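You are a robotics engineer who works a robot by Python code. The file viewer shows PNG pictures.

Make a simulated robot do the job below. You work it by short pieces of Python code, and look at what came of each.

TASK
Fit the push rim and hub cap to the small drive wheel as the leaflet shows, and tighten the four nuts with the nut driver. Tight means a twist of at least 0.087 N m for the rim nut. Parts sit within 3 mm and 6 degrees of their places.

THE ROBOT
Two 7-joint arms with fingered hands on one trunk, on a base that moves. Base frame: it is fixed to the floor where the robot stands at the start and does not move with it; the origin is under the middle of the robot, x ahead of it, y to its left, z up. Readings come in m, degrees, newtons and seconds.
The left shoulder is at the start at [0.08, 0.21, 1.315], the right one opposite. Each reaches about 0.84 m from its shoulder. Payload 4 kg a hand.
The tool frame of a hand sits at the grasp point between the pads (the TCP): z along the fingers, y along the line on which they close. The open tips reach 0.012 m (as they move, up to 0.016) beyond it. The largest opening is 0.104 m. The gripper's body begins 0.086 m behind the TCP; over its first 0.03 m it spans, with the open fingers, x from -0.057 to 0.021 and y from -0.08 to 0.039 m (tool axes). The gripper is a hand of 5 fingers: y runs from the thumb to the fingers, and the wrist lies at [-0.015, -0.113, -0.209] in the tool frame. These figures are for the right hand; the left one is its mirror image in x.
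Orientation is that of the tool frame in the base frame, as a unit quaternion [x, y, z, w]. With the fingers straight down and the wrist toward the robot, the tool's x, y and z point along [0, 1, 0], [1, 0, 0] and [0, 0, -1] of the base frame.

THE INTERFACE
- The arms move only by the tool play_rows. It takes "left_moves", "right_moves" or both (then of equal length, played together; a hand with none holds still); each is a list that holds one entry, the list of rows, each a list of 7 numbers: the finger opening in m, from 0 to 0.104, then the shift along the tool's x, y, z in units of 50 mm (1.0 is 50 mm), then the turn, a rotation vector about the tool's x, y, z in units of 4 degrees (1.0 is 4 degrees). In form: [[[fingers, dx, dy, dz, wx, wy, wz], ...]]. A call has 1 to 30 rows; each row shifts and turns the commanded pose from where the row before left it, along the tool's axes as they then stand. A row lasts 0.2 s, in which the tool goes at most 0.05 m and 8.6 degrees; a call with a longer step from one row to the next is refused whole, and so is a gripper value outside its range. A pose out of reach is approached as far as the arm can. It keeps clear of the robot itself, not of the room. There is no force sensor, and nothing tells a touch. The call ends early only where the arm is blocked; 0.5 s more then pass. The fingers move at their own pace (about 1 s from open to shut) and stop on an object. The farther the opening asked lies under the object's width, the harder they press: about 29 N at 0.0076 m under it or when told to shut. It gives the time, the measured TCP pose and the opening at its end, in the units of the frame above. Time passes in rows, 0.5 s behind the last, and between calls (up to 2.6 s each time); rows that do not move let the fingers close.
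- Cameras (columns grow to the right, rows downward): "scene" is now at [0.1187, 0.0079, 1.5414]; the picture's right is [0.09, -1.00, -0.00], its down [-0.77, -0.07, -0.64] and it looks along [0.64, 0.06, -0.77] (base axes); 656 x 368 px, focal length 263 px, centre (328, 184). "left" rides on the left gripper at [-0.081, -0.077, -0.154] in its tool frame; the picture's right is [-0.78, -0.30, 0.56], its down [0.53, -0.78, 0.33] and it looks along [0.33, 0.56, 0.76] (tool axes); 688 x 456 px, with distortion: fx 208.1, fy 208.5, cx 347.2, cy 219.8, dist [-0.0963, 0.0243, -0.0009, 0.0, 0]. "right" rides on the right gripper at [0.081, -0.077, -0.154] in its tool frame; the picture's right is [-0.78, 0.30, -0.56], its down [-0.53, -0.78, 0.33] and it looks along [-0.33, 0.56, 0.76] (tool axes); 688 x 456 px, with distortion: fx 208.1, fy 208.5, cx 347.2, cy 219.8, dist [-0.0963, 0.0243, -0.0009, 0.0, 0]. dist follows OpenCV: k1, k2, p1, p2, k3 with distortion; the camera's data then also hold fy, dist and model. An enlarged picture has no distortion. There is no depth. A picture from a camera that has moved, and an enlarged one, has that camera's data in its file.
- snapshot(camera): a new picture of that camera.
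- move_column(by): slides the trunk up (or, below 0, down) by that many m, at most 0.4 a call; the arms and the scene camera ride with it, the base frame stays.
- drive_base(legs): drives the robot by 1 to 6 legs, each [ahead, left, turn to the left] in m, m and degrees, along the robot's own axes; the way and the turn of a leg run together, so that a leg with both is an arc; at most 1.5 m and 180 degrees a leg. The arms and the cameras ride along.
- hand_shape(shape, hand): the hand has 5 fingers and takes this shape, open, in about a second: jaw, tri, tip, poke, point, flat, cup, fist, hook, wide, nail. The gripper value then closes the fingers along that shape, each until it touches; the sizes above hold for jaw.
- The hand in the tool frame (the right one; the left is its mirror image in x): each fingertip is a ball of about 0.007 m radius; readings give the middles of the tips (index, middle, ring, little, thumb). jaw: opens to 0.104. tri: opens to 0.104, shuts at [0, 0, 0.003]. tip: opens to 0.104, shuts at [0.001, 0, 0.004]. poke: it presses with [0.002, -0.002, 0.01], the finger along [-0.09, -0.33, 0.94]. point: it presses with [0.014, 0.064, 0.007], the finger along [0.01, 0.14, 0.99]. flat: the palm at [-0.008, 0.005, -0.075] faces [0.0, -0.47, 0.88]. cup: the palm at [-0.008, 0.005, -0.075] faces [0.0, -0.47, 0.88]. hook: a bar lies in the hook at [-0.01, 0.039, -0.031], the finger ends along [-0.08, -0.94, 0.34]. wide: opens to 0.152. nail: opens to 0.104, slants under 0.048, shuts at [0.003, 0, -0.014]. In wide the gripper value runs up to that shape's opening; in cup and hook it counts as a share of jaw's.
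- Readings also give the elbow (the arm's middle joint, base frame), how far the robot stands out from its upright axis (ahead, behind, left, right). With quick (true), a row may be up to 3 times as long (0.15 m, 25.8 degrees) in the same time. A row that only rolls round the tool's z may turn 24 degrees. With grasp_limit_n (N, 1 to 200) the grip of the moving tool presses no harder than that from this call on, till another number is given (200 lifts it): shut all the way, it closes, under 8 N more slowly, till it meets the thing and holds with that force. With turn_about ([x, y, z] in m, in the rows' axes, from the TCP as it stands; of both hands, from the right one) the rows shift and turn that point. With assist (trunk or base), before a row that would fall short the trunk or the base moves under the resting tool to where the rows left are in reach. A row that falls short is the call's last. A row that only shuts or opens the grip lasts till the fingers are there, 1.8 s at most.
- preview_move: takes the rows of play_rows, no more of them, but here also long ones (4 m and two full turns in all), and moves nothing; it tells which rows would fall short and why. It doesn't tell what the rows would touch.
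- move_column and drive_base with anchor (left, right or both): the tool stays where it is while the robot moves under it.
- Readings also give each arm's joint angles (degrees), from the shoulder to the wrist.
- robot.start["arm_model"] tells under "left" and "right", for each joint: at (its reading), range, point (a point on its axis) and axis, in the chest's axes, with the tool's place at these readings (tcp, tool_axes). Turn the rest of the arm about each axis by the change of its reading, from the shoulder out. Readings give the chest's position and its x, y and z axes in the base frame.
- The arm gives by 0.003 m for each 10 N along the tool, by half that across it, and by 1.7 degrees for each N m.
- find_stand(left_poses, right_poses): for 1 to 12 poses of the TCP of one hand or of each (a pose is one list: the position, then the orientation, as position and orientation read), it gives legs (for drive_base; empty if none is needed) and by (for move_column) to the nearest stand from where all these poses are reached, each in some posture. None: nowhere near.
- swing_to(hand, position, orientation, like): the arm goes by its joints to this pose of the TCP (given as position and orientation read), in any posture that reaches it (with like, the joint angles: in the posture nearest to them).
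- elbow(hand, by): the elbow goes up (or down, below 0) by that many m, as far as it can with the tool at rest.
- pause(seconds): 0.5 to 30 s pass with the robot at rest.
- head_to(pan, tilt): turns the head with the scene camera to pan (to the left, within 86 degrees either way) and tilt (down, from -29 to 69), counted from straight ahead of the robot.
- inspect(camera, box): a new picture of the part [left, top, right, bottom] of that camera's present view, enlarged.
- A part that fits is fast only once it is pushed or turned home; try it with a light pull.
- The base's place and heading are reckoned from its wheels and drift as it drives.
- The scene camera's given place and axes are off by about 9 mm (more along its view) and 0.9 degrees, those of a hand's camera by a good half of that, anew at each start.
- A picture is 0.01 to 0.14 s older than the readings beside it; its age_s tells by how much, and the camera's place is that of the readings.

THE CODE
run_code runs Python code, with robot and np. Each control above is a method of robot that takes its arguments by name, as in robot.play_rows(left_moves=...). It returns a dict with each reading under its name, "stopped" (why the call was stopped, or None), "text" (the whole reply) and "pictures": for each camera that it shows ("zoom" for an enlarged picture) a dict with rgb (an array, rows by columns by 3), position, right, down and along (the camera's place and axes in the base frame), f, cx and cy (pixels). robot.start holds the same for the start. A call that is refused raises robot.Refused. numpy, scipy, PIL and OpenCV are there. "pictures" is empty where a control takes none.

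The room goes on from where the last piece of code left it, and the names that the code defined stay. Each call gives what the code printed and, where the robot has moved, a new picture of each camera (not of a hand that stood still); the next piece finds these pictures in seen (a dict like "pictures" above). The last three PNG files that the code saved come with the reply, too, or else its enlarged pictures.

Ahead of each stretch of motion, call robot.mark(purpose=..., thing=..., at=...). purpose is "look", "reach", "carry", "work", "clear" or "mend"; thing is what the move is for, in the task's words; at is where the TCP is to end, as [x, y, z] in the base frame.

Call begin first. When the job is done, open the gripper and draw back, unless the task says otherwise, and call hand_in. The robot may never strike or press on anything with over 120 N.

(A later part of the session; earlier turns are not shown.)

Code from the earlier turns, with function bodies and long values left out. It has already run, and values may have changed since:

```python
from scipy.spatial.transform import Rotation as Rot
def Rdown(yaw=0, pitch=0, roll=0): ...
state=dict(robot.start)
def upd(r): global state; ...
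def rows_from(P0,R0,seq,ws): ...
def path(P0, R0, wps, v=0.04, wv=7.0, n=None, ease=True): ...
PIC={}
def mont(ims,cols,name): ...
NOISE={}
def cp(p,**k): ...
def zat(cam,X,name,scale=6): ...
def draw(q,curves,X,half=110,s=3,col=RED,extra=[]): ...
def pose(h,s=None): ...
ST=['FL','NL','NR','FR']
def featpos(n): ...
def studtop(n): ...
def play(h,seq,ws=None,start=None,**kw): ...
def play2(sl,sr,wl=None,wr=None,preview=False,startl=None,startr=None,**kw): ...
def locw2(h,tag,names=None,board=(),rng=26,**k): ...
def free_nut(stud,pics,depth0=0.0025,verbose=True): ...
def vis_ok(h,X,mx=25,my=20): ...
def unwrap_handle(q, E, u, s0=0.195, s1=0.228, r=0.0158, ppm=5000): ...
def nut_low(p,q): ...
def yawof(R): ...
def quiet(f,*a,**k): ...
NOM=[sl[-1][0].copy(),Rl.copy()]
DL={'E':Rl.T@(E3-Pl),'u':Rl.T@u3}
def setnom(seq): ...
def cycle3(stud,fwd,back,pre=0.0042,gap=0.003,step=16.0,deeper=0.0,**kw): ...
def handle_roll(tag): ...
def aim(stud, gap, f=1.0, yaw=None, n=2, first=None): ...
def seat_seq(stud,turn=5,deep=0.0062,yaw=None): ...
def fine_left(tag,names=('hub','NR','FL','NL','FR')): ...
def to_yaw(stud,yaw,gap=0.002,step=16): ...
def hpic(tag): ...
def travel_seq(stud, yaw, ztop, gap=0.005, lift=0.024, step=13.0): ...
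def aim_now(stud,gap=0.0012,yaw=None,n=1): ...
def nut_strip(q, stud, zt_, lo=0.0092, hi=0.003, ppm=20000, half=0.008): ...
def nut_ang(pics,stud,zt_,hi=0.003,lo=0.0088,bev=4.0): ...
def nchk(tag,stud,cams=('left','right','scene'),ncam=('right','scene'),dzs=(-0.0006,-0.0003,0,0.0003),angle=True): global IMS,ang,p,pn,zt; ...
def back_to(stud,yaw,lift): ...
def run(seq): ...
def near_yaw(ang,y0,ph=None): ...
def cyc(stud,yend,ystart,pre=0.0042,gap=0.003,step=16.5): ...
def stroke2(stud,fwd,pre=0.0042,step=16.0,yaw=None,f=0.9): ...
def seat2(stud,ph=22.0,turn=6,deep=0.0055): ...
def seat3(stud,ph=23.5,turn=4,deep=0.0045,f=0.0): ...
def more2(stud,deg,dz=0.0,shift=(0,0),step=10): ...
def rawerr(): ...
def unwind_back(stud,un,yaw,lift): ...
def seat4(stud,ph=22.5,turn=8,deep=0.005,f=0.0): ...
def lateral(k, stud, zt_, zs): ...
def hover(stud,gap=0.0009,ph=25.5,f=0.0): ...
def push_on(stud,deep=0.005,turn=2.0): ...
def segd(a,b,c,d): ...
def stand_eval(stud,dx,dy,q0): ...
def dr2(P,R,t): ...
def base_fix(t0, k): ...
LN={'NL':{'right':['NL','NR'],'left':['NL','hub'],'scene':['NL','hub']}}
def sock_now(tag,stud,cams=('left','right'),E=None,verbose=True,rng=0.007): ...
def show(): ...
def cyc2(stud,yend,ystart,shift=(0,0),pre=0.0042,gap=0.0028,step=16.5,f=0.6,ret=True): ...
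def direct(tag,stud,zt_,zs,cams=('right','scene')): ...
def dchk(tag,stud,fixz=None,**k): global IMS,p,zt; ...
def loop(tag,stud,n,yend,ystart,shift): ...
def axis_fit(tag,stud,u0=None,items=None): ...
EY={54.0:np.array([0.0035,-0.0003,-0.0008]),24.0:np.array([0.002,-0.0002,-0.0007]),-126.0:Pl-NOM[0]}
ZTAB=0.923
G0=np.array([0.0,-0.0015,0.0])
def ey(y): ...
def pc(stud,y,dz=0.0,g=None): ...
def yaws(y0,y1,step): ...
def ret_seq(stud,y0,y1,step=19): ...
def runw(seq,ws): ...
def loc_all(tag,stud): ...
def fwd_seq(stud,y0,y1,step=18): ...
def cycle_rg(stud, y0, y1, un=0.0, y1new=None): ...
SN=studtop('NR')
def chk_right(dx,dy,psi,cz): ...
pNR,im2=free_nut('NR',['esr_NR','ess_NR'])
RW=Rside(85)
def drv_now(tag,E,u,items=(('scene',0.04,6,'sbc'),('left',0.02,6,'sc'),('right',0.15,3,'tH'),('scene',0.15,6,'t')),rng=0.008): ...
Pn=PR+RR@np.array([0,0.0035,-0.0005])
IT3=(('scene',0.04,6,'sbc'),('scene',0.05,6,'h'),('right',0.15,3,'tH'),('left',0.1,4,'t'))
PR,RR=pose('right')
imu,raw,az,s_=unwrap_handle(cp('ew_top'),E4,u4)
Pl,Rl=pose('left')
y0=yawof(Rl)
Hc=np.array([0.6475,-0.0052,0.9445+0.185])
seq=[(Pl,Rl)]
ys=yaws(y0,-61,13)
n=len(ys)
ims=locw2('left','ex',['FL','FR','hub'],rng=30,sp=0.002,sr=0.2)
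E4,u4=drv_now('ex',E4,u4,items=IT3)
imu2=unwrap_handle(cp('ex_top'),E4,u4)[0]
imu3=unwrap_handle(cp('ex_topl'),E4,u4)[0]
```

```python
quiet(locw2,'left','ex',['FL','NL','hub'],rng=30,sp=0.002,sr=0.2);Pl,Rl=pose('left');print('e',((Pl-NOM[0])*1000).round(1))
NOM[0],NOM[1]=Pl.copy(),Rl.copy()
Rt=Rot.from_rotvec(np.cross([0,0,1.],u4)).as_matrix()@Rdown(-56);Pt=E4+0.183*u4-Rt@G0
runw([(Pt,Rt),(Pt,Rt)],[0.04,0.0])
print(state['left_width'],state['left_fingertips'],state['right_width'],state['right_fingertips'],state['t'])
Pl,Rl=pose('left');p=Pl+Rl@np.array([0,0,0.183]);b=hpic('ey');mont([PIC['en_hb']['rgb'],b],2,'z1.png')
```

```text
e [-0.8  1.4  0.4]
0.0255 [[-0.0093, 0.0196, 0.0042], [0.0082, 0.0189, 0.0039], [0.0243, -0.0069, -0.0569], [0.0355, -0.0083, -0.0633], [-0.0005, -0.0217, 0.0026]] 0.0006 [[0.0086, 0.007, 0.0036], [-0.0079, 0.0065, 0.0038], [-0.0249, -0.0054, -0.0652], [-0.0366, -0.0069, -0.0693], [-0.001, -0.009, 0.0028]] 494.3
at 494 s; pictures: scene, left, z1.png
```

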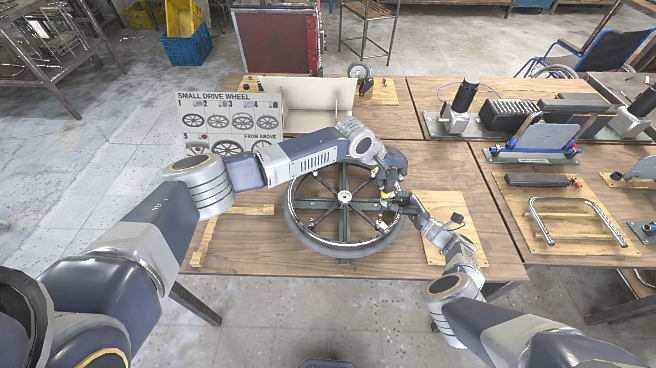

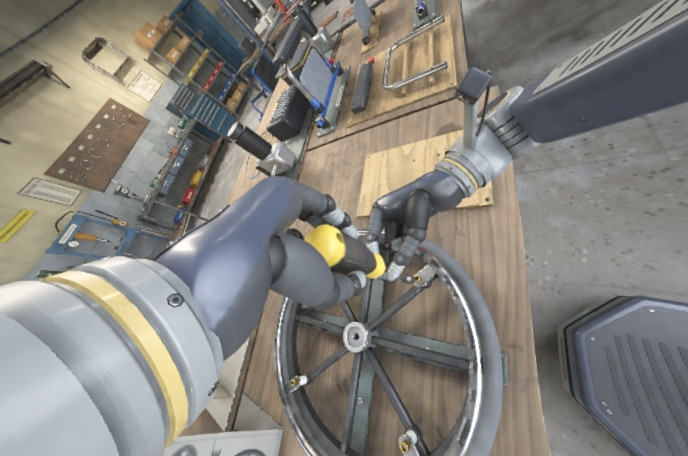

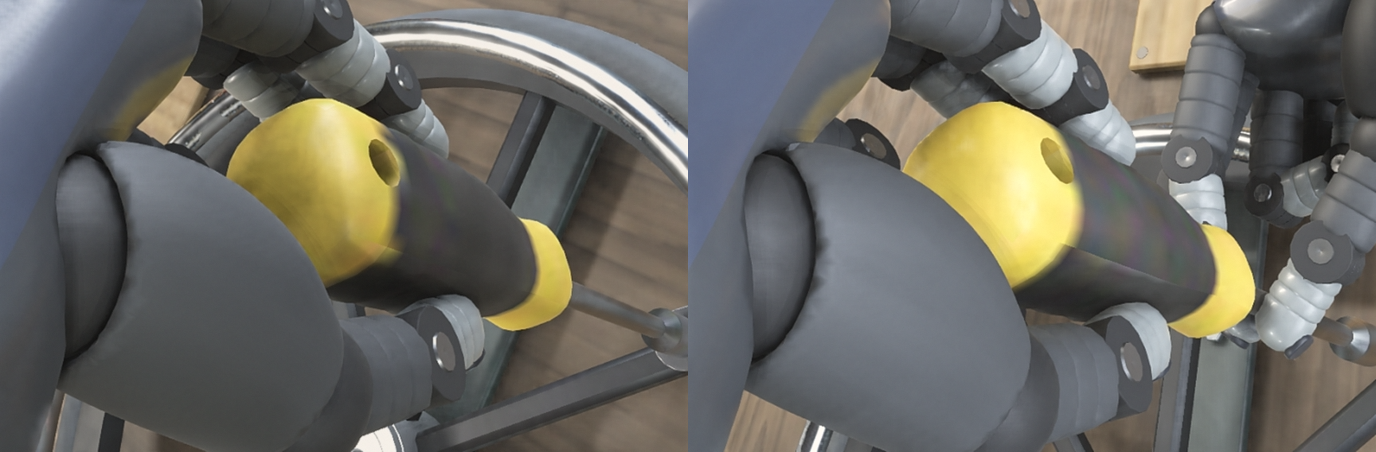

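```python
PR,RR=pose('right');PW=np.r_[SN[:2],1.077]-0.085*RW[:,2]+0.018*RW[:,1]
sr=[(PR,RR)]+path(PR,RR,[(PR-0.035*RW[:,2]+[0.003,0,0.002],RW),(PW,RW)],n=6)
st=(NOM[0].copy(),NOM[1].copy());Rt=Rdown(-22.5);Pt=np.r_[SN[:2],pNR[2]+0.014+0.183]-Rt@np.array([0,-0.002,0])
sl=[st]*3+path(st[0],st[1],[(Pt,Rt)],n=5);sr.append(sr[-1])
robot.mark(purpose='carry',thing='nut driver to the near right rim nut',at=[float(v) for v in Pt])
r=play2(sl,sr,[0.0]*8,[0.03]*8,startl=st,quick=True);setnom(sl)
print(state['left_width'],state['left_fingertips'])
```

```text
left [ 0.6493 -0.0167  1.1362] err [ 2.2 -2.1  1.1] [ 0.34  0.04 -0.07] w 0.0237
right [ 0.6538 -0.1005  1.0769] err [-2.  -0.4 -0.1] [-0.02 -0.08 -0.02] w 0.0285
t 497.4 rows 8
0.0237 [[-0.0093, 0.0196, 0.0042], [0.0085, 0.0179, 0.003], [0.0253, -0.0037, -0.0653], [0.0367, -0.0058, -0.0706], [0.0008, -0.0212, 0.003]]
at 497 s; pictures: scene, right, left
```

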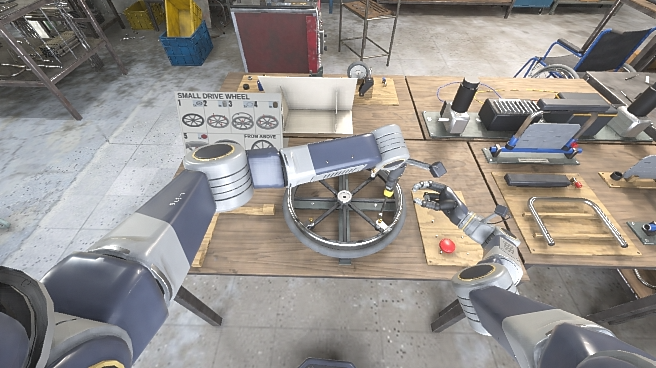

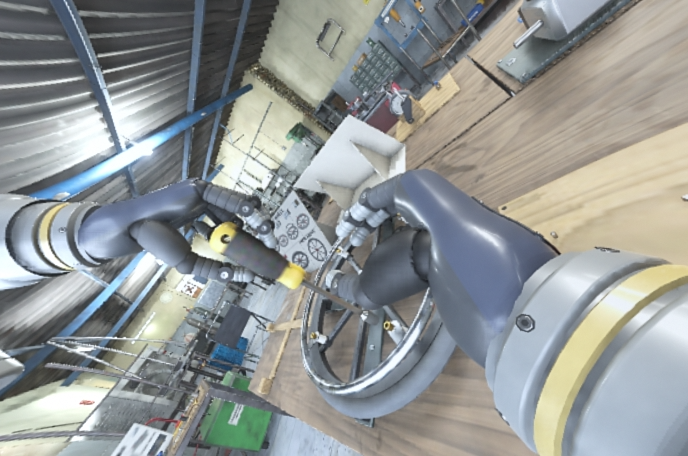

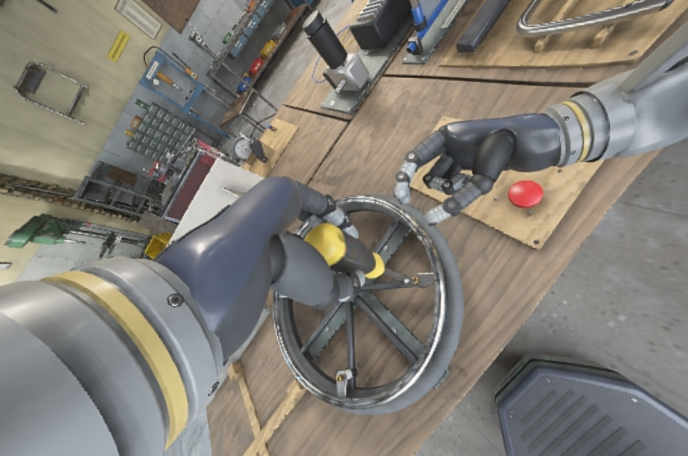

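```python
t_before=state['t']
r=upd(robot.drive_base(legs=[[0.105,-0.099,0.0]],anchor='both'))
print(r['text'][:300]);print(state['robot x, y, heading'],state['chest position'],state['t'],state['left_joint angles'],state['right_joint angles'],state['left_fingertips'])
quiet(locw2,'scene','ez',['hub','NL','NR','FL'],sp=0.004,sr=0.4);print(NOISE[('scene',state['t'])])
ims=locw2('scene','ez',['hub','NL','NR','FL'],sp=0.004,sr=0.4);mont(ims,4,'z1.png')
```

```text
t: 501.1
left_position: [0.6472, -0.0161, 1.1349]
left_orientation: [0.832, 0.555, 0.002, -0.003]
left_width: 0.0241
left_shape: tri
left_fingertips: [[-0.0093, 0.0196, 0.0042], [0.0085, 0.0179, 0.003], [0.0253, -0.0037, -0.0653], [0.0367, -0.0058, -0.0706], [-0.0005, -0.0216, 0.0027]]
left_joint an
[0.1738, 0.0156, 0.1] [0.1769, 0.016, 1.4649] 501.1 [19.6, 64.1, -93.0, 97.1, 32.2, -70.6, 60.6] [-26.3, 7.2, 57.1, 62.5, 89.0, -77.0, -24.3] [[-0.0093, 0.0196, 0.0042], [0.0085, 0.0179, 0.003], [0.0253, -0.0037, -0.0653], [0.0367, -0.0058, -0.0706], [-0.0005, -0.0216, 0.0027]]
[ 0.0018 -0.0001  0.0013 -0.0013  0.0008  0.0013]
edgefit n 265 / 536 mad px 0.26
stop ('scene', 501.1) corr mm [ 1.72 -0.02  1.35] deg [-0.079  0.042  0.073] sd [1.63 2.73 1.28] [('ezs_hub', [-1.0, 3.0], 13.8), ('ezs_NL', [-4.0, 4.0], 8.4), ('ezs_NR', [-1.0, 3.0], 9.5), ('ezs_FL', [0.0, 5.0], 0.1)]
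at 501 s; pictures: scene, left, z1.png
```

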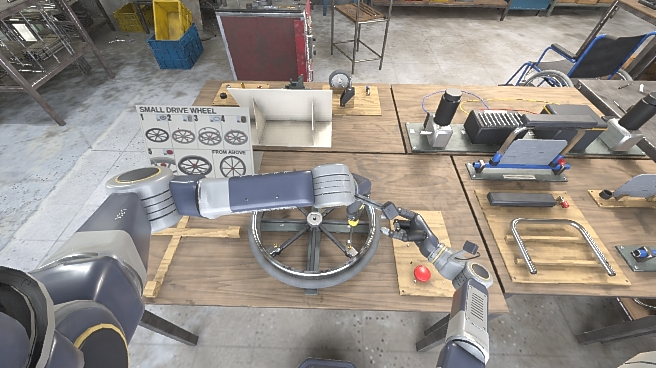

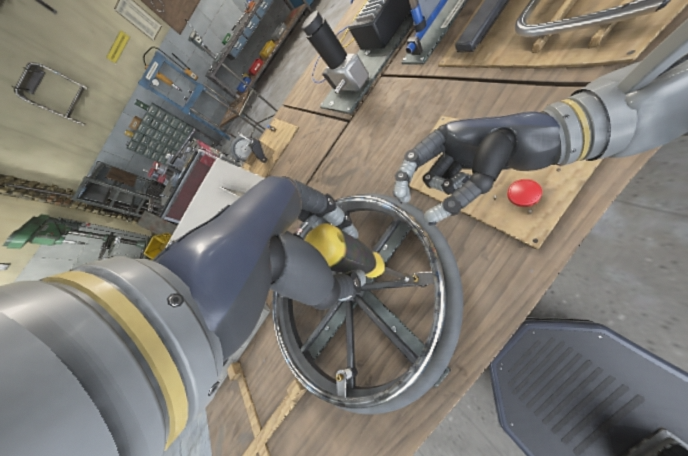

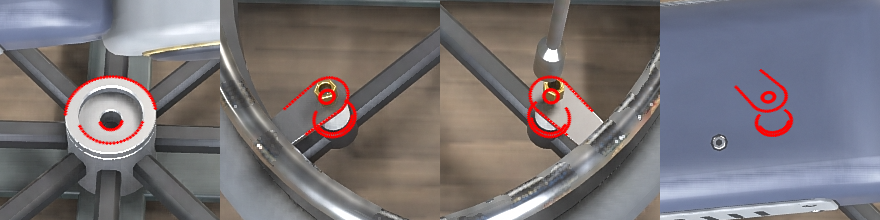

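```python
quiet(locw2,'scene','ez',['hub','NL','NR'],sp=0.004,sr=0.4);base_fix(499.0,'ezs_hub')
LN['NR']={'right':['NR','NL'],'left':['NR','NL'],'scene':['NR','hub','NL']}
S=studtop('NR');zt=pNR[2];ang=6.0;GT=np.array([-0.0003,-0.0015,0]);DL['E']=np.array([0,-0.002,0.183])
p,ims=sock_now('ez','NR',('left','right','scene'));Pl,Rl=pose('left');DL['E']=Rl.T@(p-Pl);NOM[0],NOM[1]=Pl.copy(),Rl.copy();print(DL['E'],NOISE[('left',state['t'])],NOISE[('right',state['t'])])
o,txt,im2=direct('ez','NR',zt,p[2]);print(o*1000,txt);mont(ims+im2,3,'z1.png')
for k in list(EY):EY.pop(k)
EY[0.0]=np.zeros(3)
for y1 in (-165,-150):
  for y0 in (35,20):
    test=[pc('NR',y) for y in yaws(-22.5,y1,16)]+[pc('NR',y) for y in yaws(y1,y0,16)]
    r=robot.preview_move(left_moves=[rows_from(NOM[0],NOM[1],test,[0]*len(test))]);print(y1,y0,r['text'][:160].split('\n')[0])
```

```text
(499.0, array([0.7529, 0.1074, 0.    ]), array([ 0.0016, -0.0004,  0.0013]))
socket [ 0.93  4.07 23.11] pred [-1.6  0.2 22. ] sd [0.1  0.09 0.24]
[ 0.0045 -0.0011  0.1819] [-0.0019  0.0013 -0.0007 -0.0015  0.0028  0.0011] [-0.0006  0.0024 -0.0001 -0.0009  0.0002 -0.0017]
[0.792 4.324] [(-0.91, -0.3, 4.9), (-4.4, 0.03, 5.2)]
-165 35 every row is in reach
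-165 20 every row is in reach
-150 35 every row is in reach
-150 20 every row is in reach
at 501 s; pictures: scene, z1.png
```

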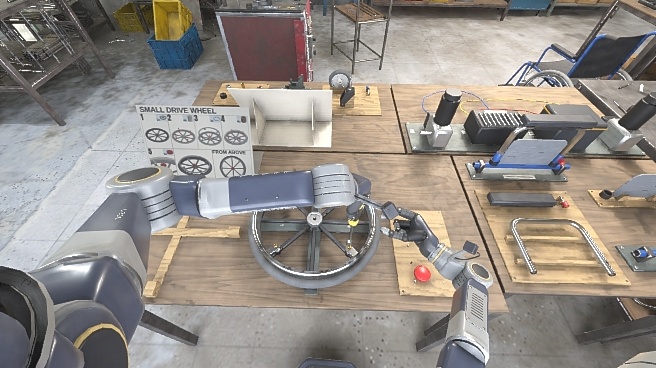

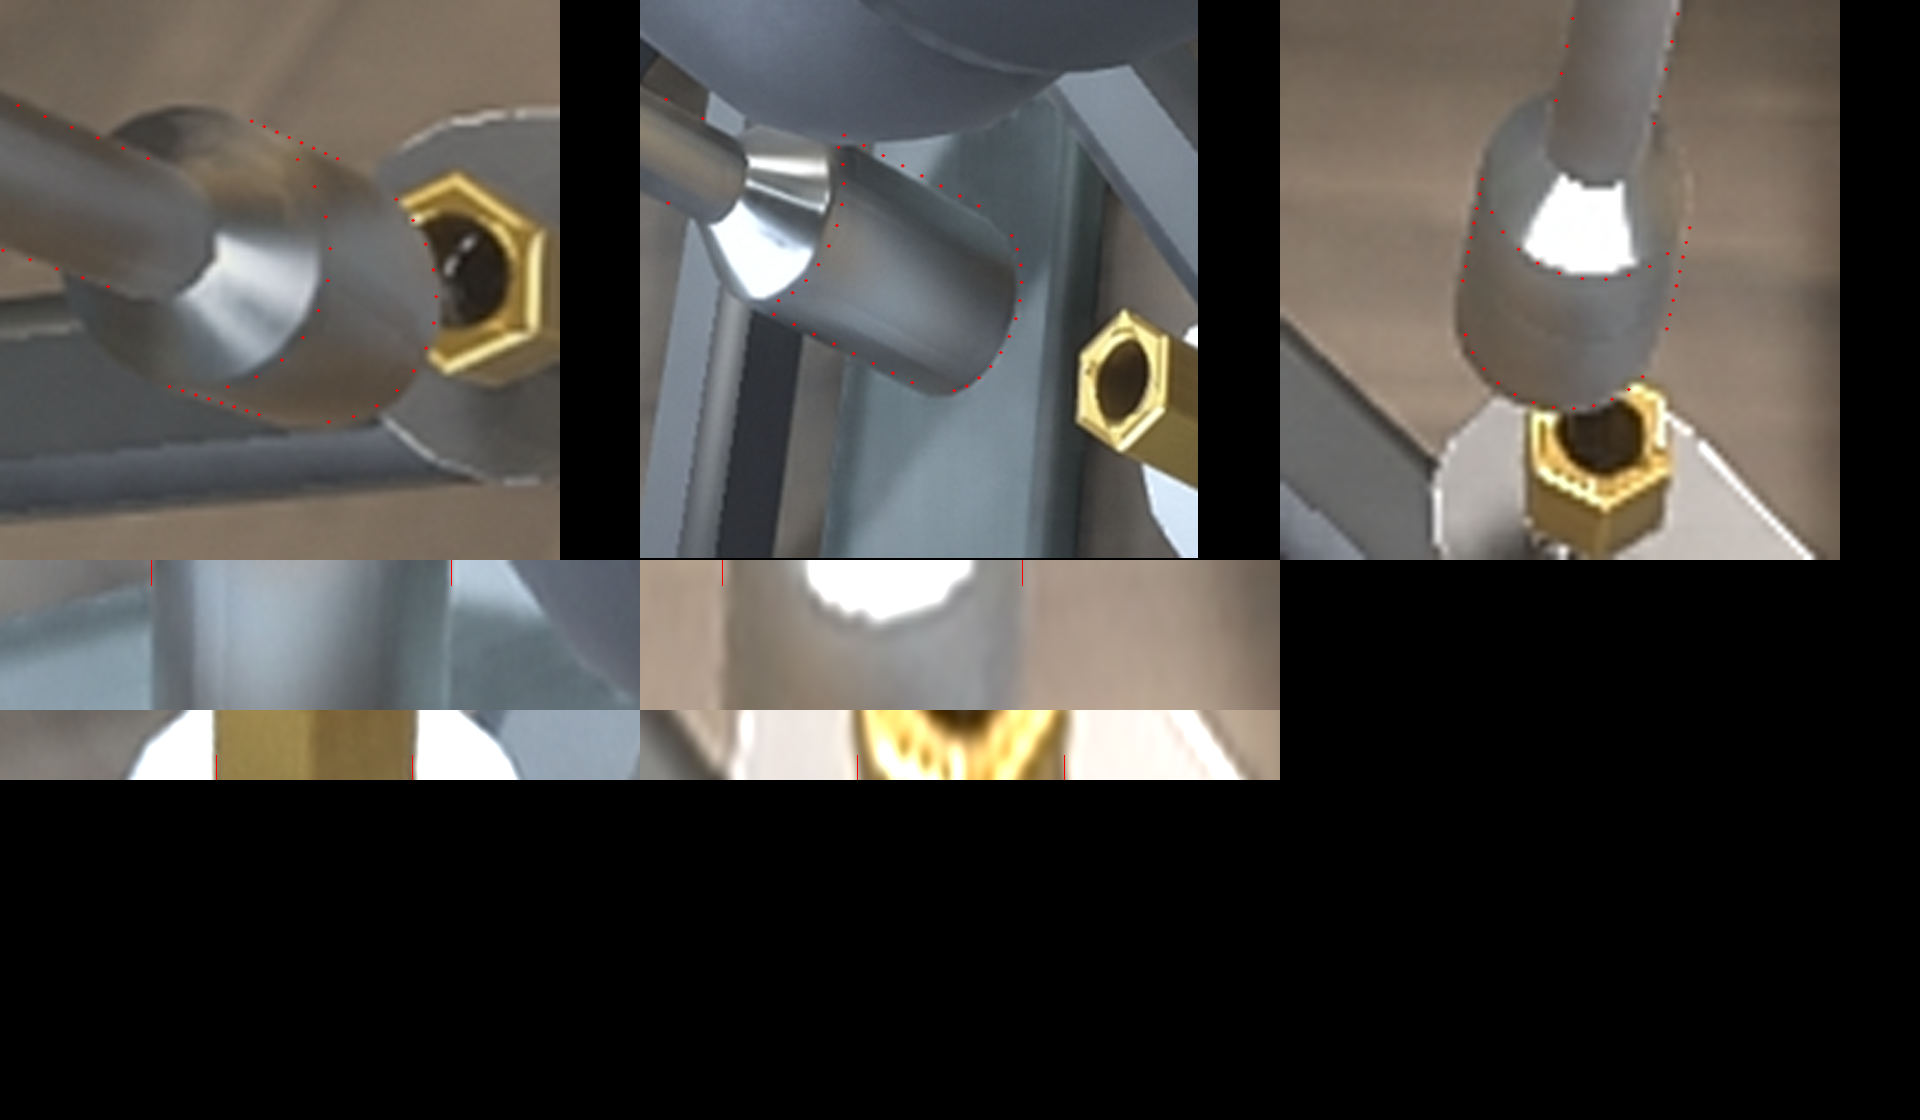

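```python
p=np.r_[S[:2]+o,p[2]];Pn,R2=aim('NR',0.0014,f=0.9,yaw=-22.5)
robot.mark(purpose='work',thing='rim nut (near right) with the nut driver',at=[0.645,-0.014,1.107])
run([(Pn+[0,0,0.008],R2),(Pn+[0,0,0.002],R2),(Pn,R2)])
dchk('fa','NR',ncam=('right','scene'),dzs=(-0.0003,0,0.0003));show();hpic('fa');mont([PIC['eb_hb']['rgb'],PIC['fa_hb']['rgb']],2,'z2.png')
```

```text
fa yaw -22.6 depth 2.47 ang 13.0 [13.0, 6.5] turned 53.0 phase 35.6 socket [-1.4 -2.4  9.2] cover -1.4 hand-nom [ 0.1 -1.  -0.8] DL [  2.8  -2.3 181.5] t 502.0
   direct [-1.35 -2.03] gap 1.1 DL [  3.2  -2.4 181.8] [(-0.8, -0.3, 5.0), (2.15, -1.4, 4.1)]
at 502 s; pictures: scene, left, z1.png, z2.png
```

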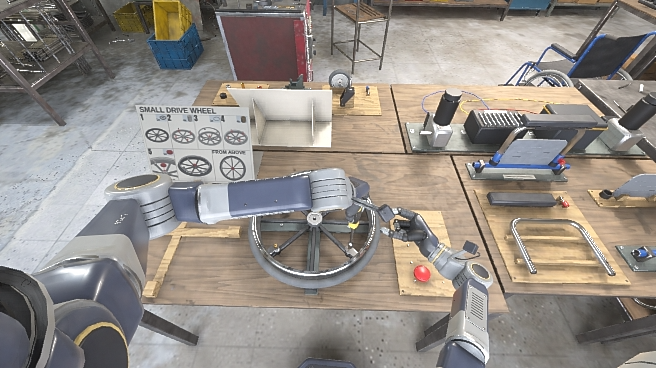

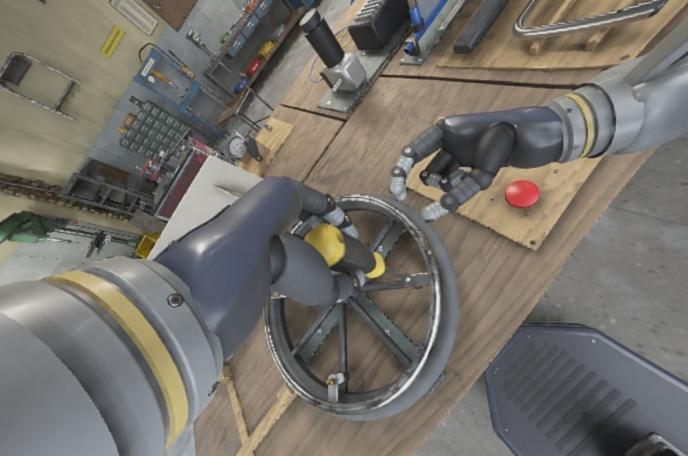

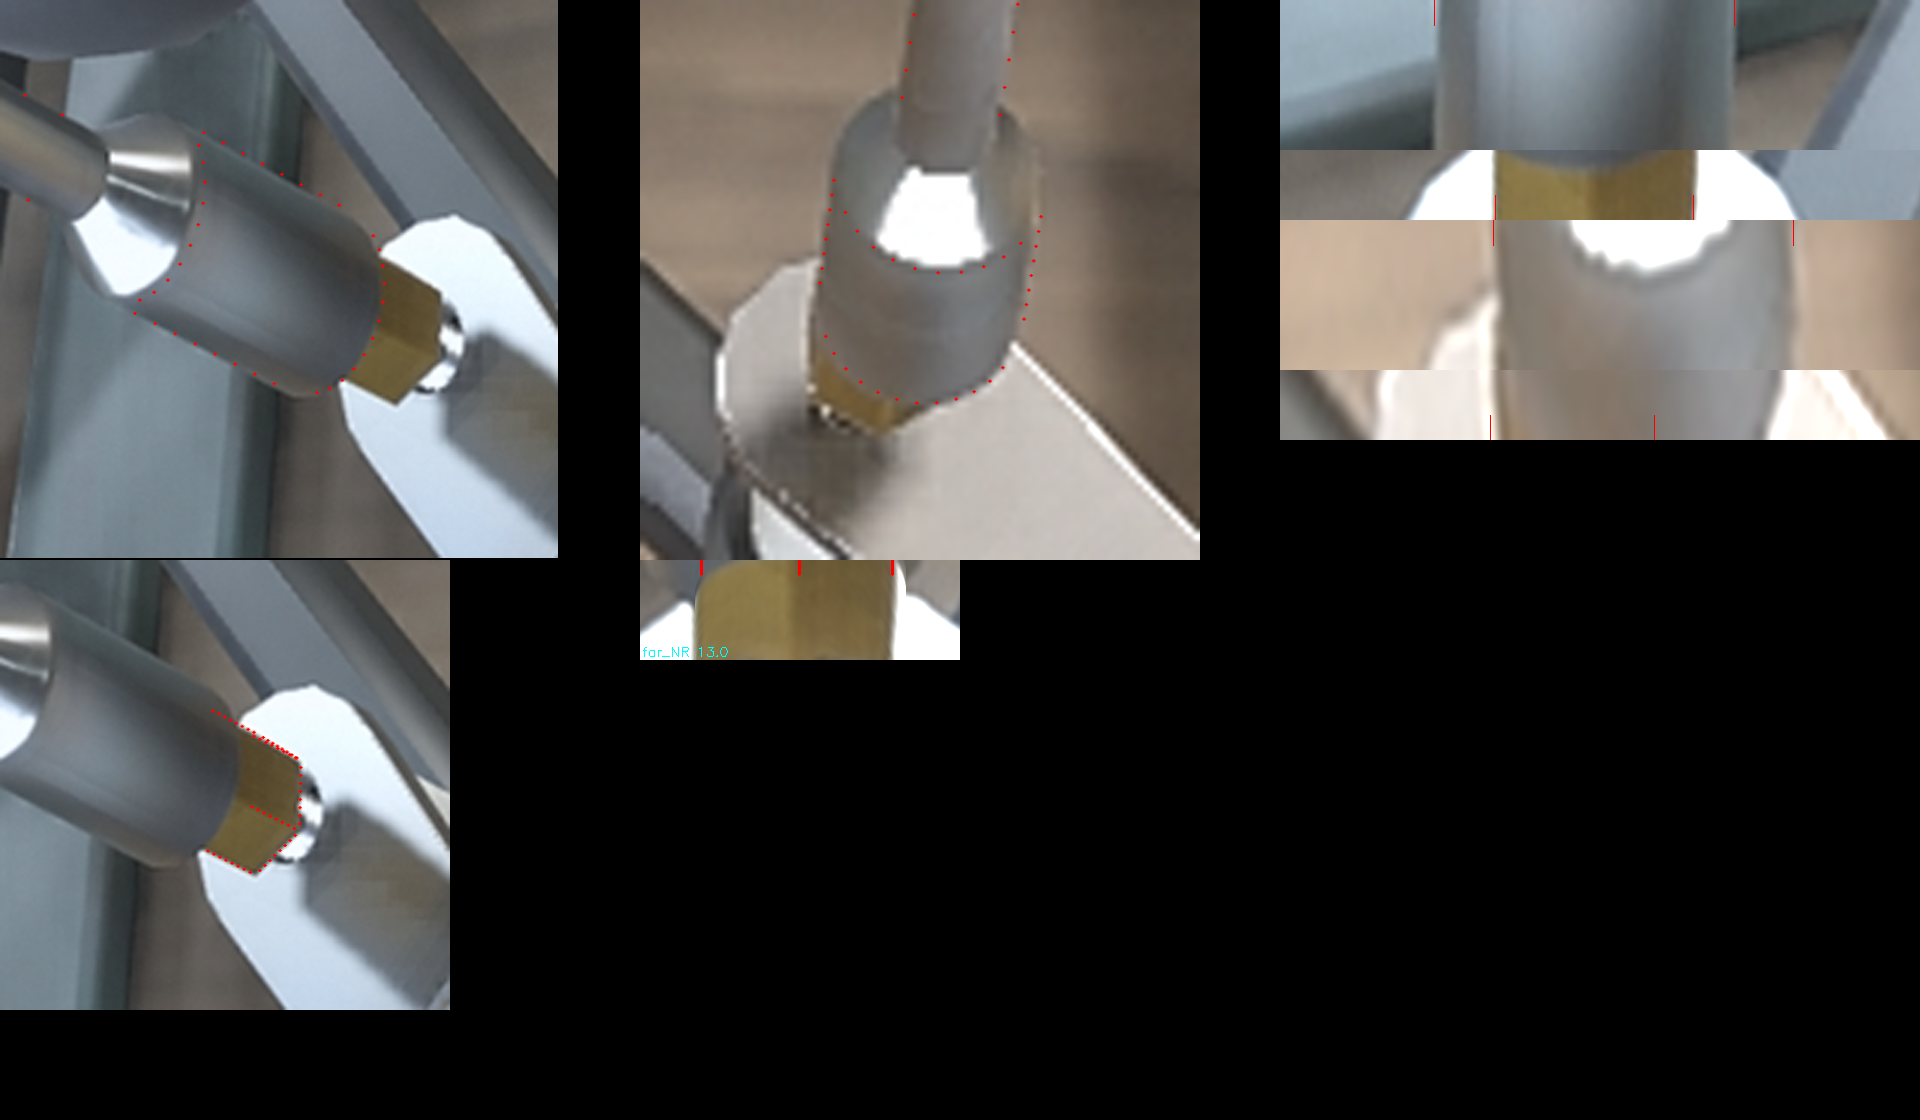

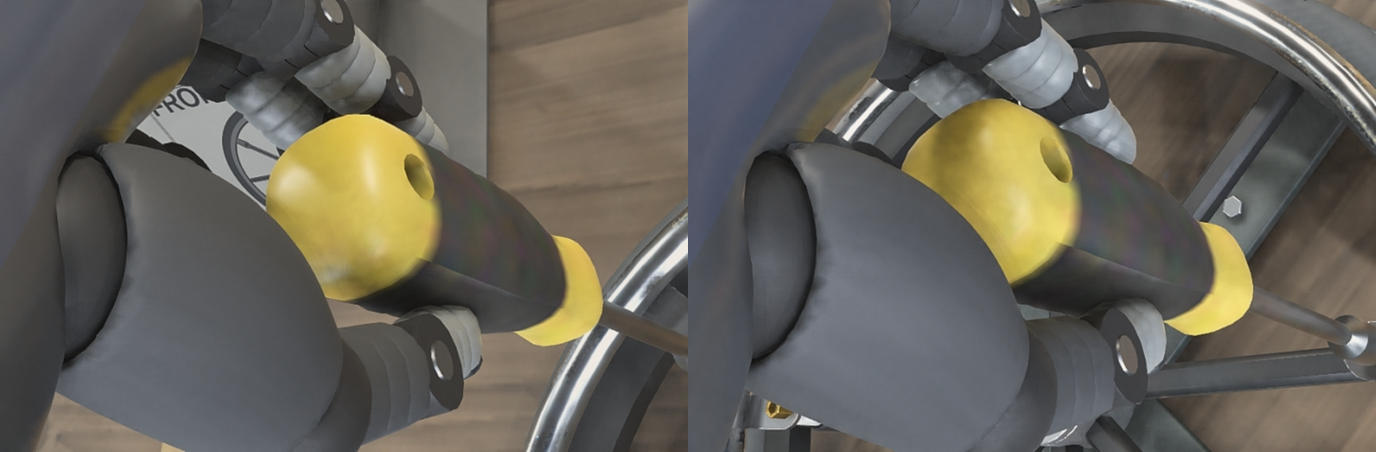

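```python
for pics in (['ezr_NR'],['ezs_NR'],['ezl_NR'],['esr_NR','ezr_NR','ezs_NR']):pf,ims=free_nut('NR',pics)
ang=np.degrees(pf[3])%60;ang=(ang+6.0)/2;print(ang);A_NR=ang
hover('NR',gap=0.0008,ph=28.0)
dchk('fb','NR',ncam=('right',),dzs=(0,));ang=A_NR;show()
```

```text
NR depth mm 2.28 ang 7.6 off [-0.15  0.04] tilt [ 0. -0.] score 13.0
NR depth mm 3.2 ang 8.1 off [0.01 0.03] tilt [ 0. -0.] score 10.1
NR depth mm 2.52 ang 8.2 off [ 0.01 -0.03] tilt [ 0. -0.] score 8.5
NR depth mm 2.36 ang 7.8 off [-0.22  0.09] tilt [ 0. -0.] score 36.1
6.9038634672197245
fb yaw -21.0 depth 2.53 ang 14.5 [14.5] turned 52.4 phase 35.5 socket [-0.3 -1.4 10.7] cover -2.9 hand-nom [ 0.1 -1.1 -0.2] DL [  1.8  -2.  180.8] t 503.2
   direct [-0.29 -1.16] gap 2.7 DL [  2.1  -2.1 181.1] [(-0.14, -0.35, 4.9), (1.17, -1.8, 3.7)]
at 503 s; pictures: scene, z1.png
```

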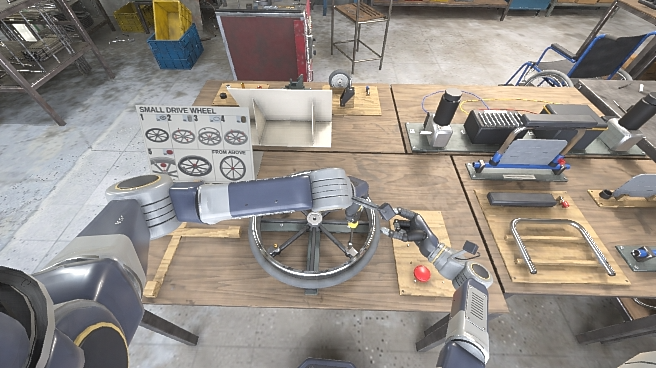

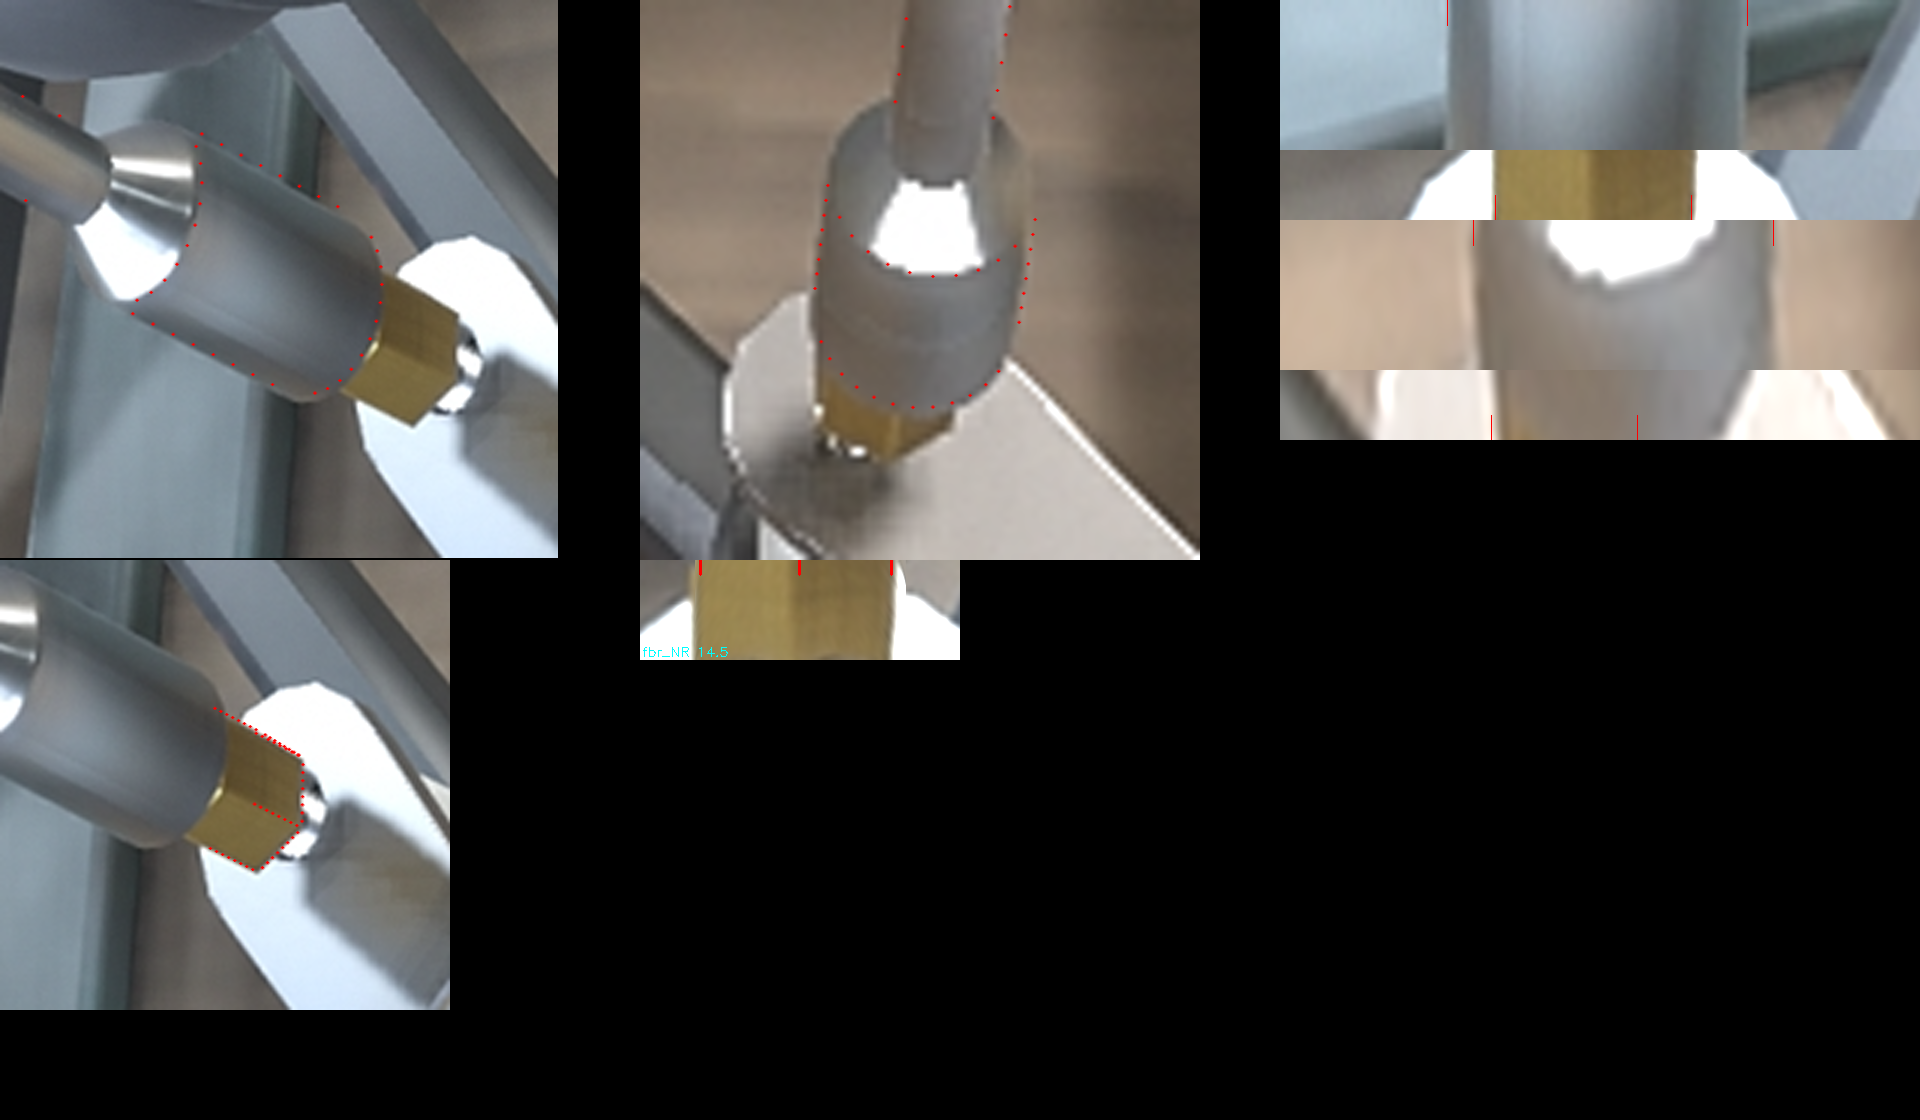

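```python
ang=7.5
run(stroke2('NR',-19.8+155,pre=0.0045,step=14,yaw=-19.8,f=0.0))
LN['NR']['left']=['NR','NL','hub']
print([(n_,vis_ok('left',featpos(n_),30,20)) for n_ in ST+['hub']])
dchk('fc','NR',ncam=('right',),dzs=(-0.0006,-0.0003,0));show();print(state['left_joint angles'],state['left_fingertips'],state['left_width'])
```

```text
[('FL', np.False_), ('NL', True), ('NR', True), ('FR', np.False_), ('hub', True)]
fc yaw -155.1 depth 2.98 ang 57.5 [57.5] turned 10.0 phase 32.6 socket [-0.2 -0.2  2.6] cover 4.7 hand-nom [ 2.6  1.3 -1.1] DL [  1.1   2.2 180.8] t 506.3
   direct [-0.29  0.07] gap -4.9 DL [  0.8   2.2 181. ] [(-0.2, -1.45, 3.7), (-0.05, -3.42, 4.3)]
[-6.8, 73.4, -84.4, 32.5, 108.8, -96.7, -116.4] [[-0.0092, 0.018, 0.0046], [0.0087, 0.0164, 0.0044], [0.0253, -0.0037, -0.0653], [0.0367, -0.0058, -0.0706], [-0.0003, -0.0222, 0.0033]] 0.0239
at 506 s; pictures: scene, left, z1.png
```

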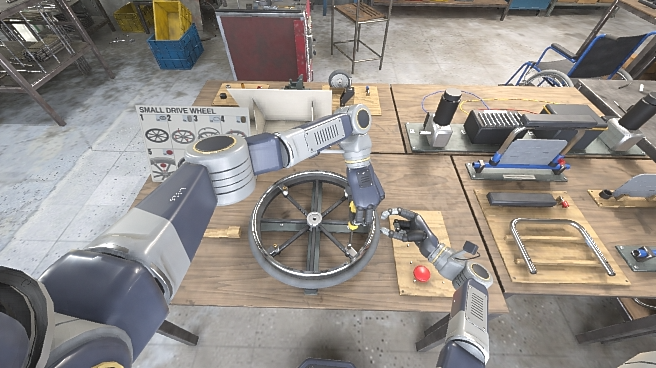

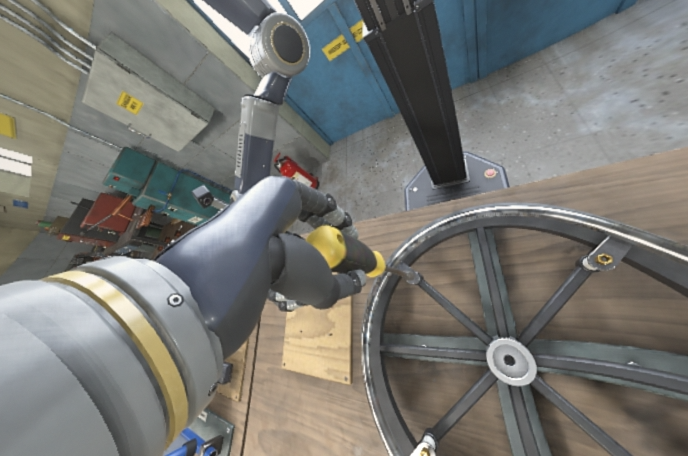

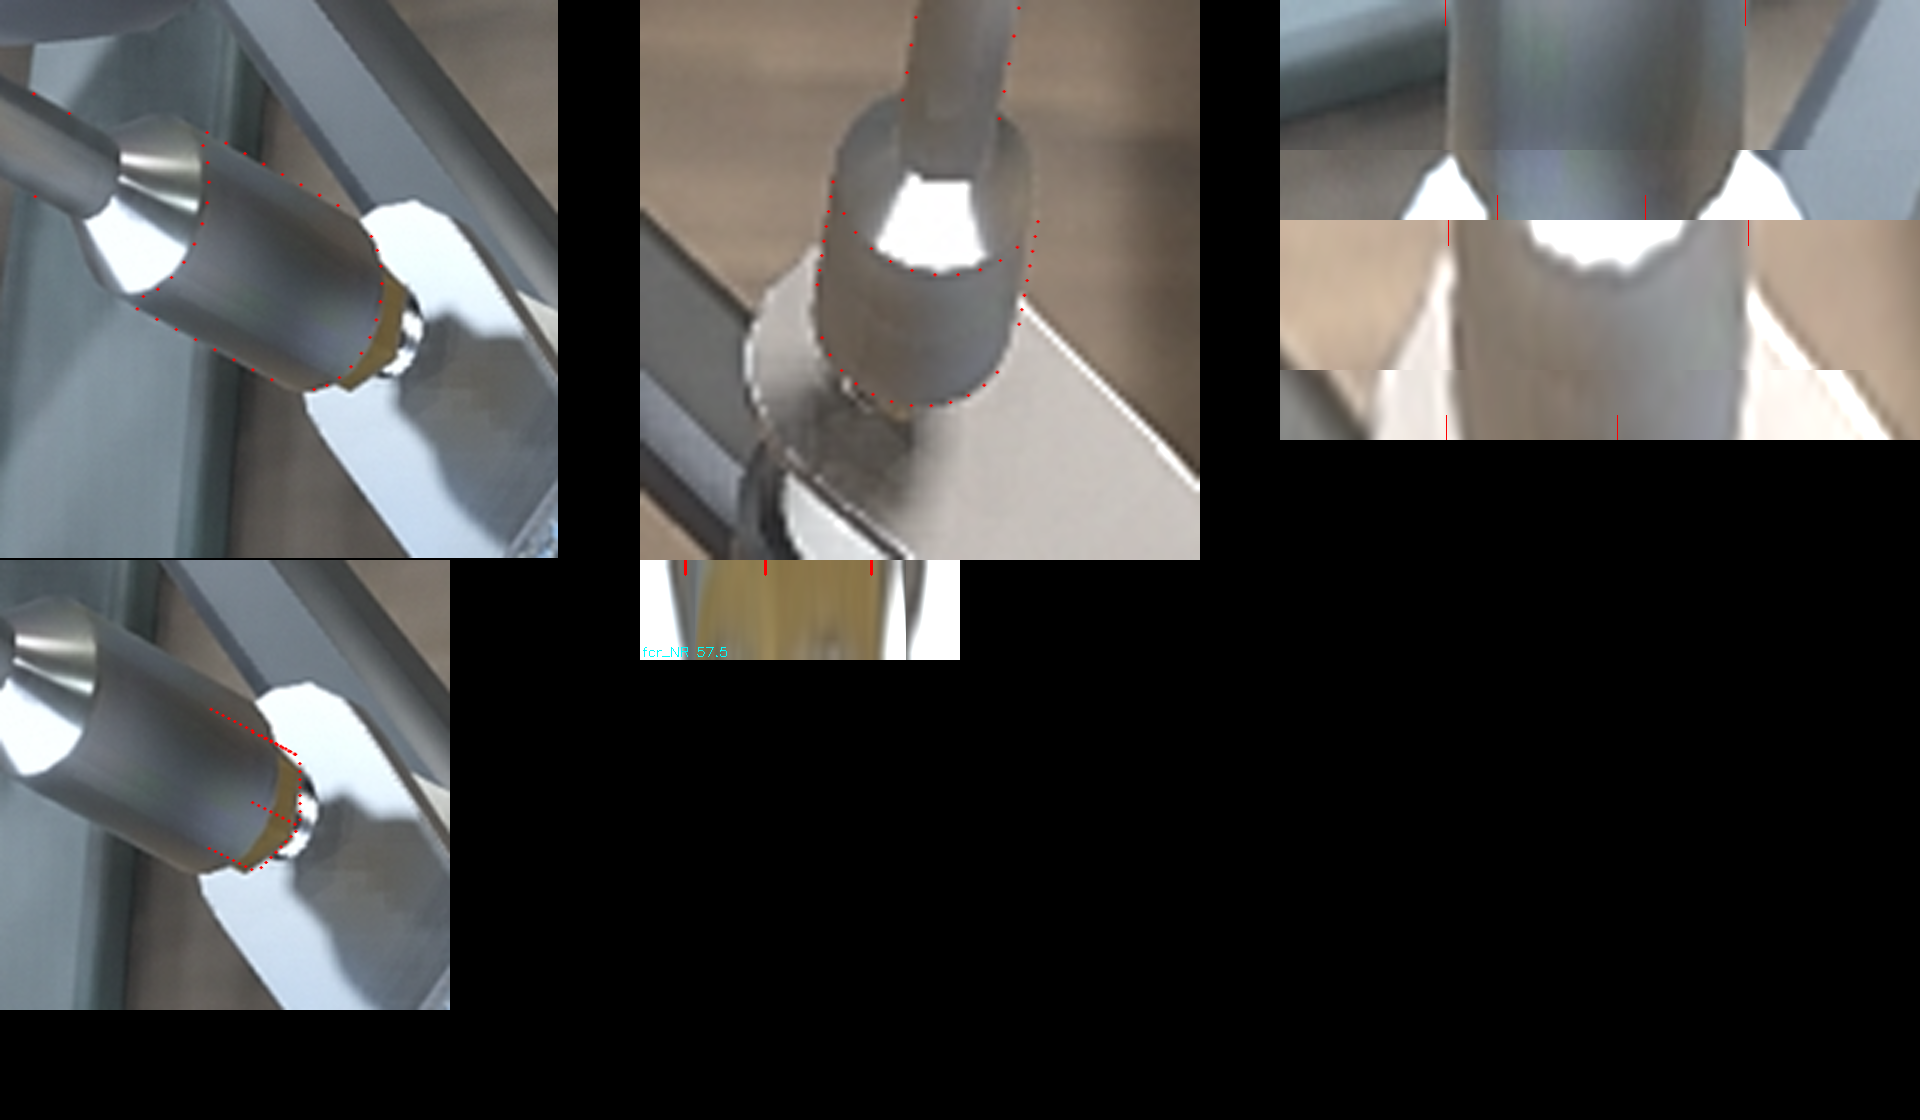

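```python
Pl,Rl=pose('left');EY.clear();EY.update({-155.0:Pl-NOM[0],-21.0:np.array([0.0001,-0.0011,-0.0003]),25.0:np.array([0.0,-0.0015,-0.0003])});HG=0.183
T=pc('NR',-155);P_,R_=NOM[0].copy(),NOM[1].copy();print(((T[0]-P_)*1000).round(1),Rot.from_matrix(T[1]@R_.T).as_rotvec(degrees=True).round(2))
runw([(P_+(T[0]-P_)*[0.3,0.3,0.5],R_),(P_+(T[0]-P_)*[0.6,0.6,1.0],R_),(P_+(T[0]-P_)*[0.6,0.6,1.0],R_)],[0,0,0.05])
loc_all('fd','NR');p=np.r_[S[:2],ZTAB];E3,u3=axis_fit('fd','NR',np.array([0,0,1.]),items=[('right',0.05,3,'sh'),('scene',0.07,6,'shH')]);b=hpic('fd');mont([b,PIC['fdr_NR']['rgb']],2,'z1.png')
```

```text
[-3.6  1.9 -7.7] [-1.31 -0.53  0.02]
fd yaw -154.9 e [ 2.   1.9 -0.9] tilt [-0.11  1.52] axis in hand [-0.5 -0.7  0. ] h 183.2 w 0.0505 [[-0.0078, 0.0317, 0.0039], [0.0089, 0.0321, 0.0032], [0.0007, -0.0335, 0.0035]] t 508.3
edgefit n 95 / 104 mad px 0.25
E [ 0.6452 -0.0139  0.923 ] u [-0.0017 -0.0009  1.    ] sd [0.16 0.14 2.  ] [0.0036 0.0025] dr [0. 0.]
socket [-0.1  0.  -7.3] tilt deg [-0.1  -0.05] guess [0. 0.] handle at tips in hand [-0.5 -0.3  0. ]
at 508 s; pictures: scene, left, z2.png, z1.png
```

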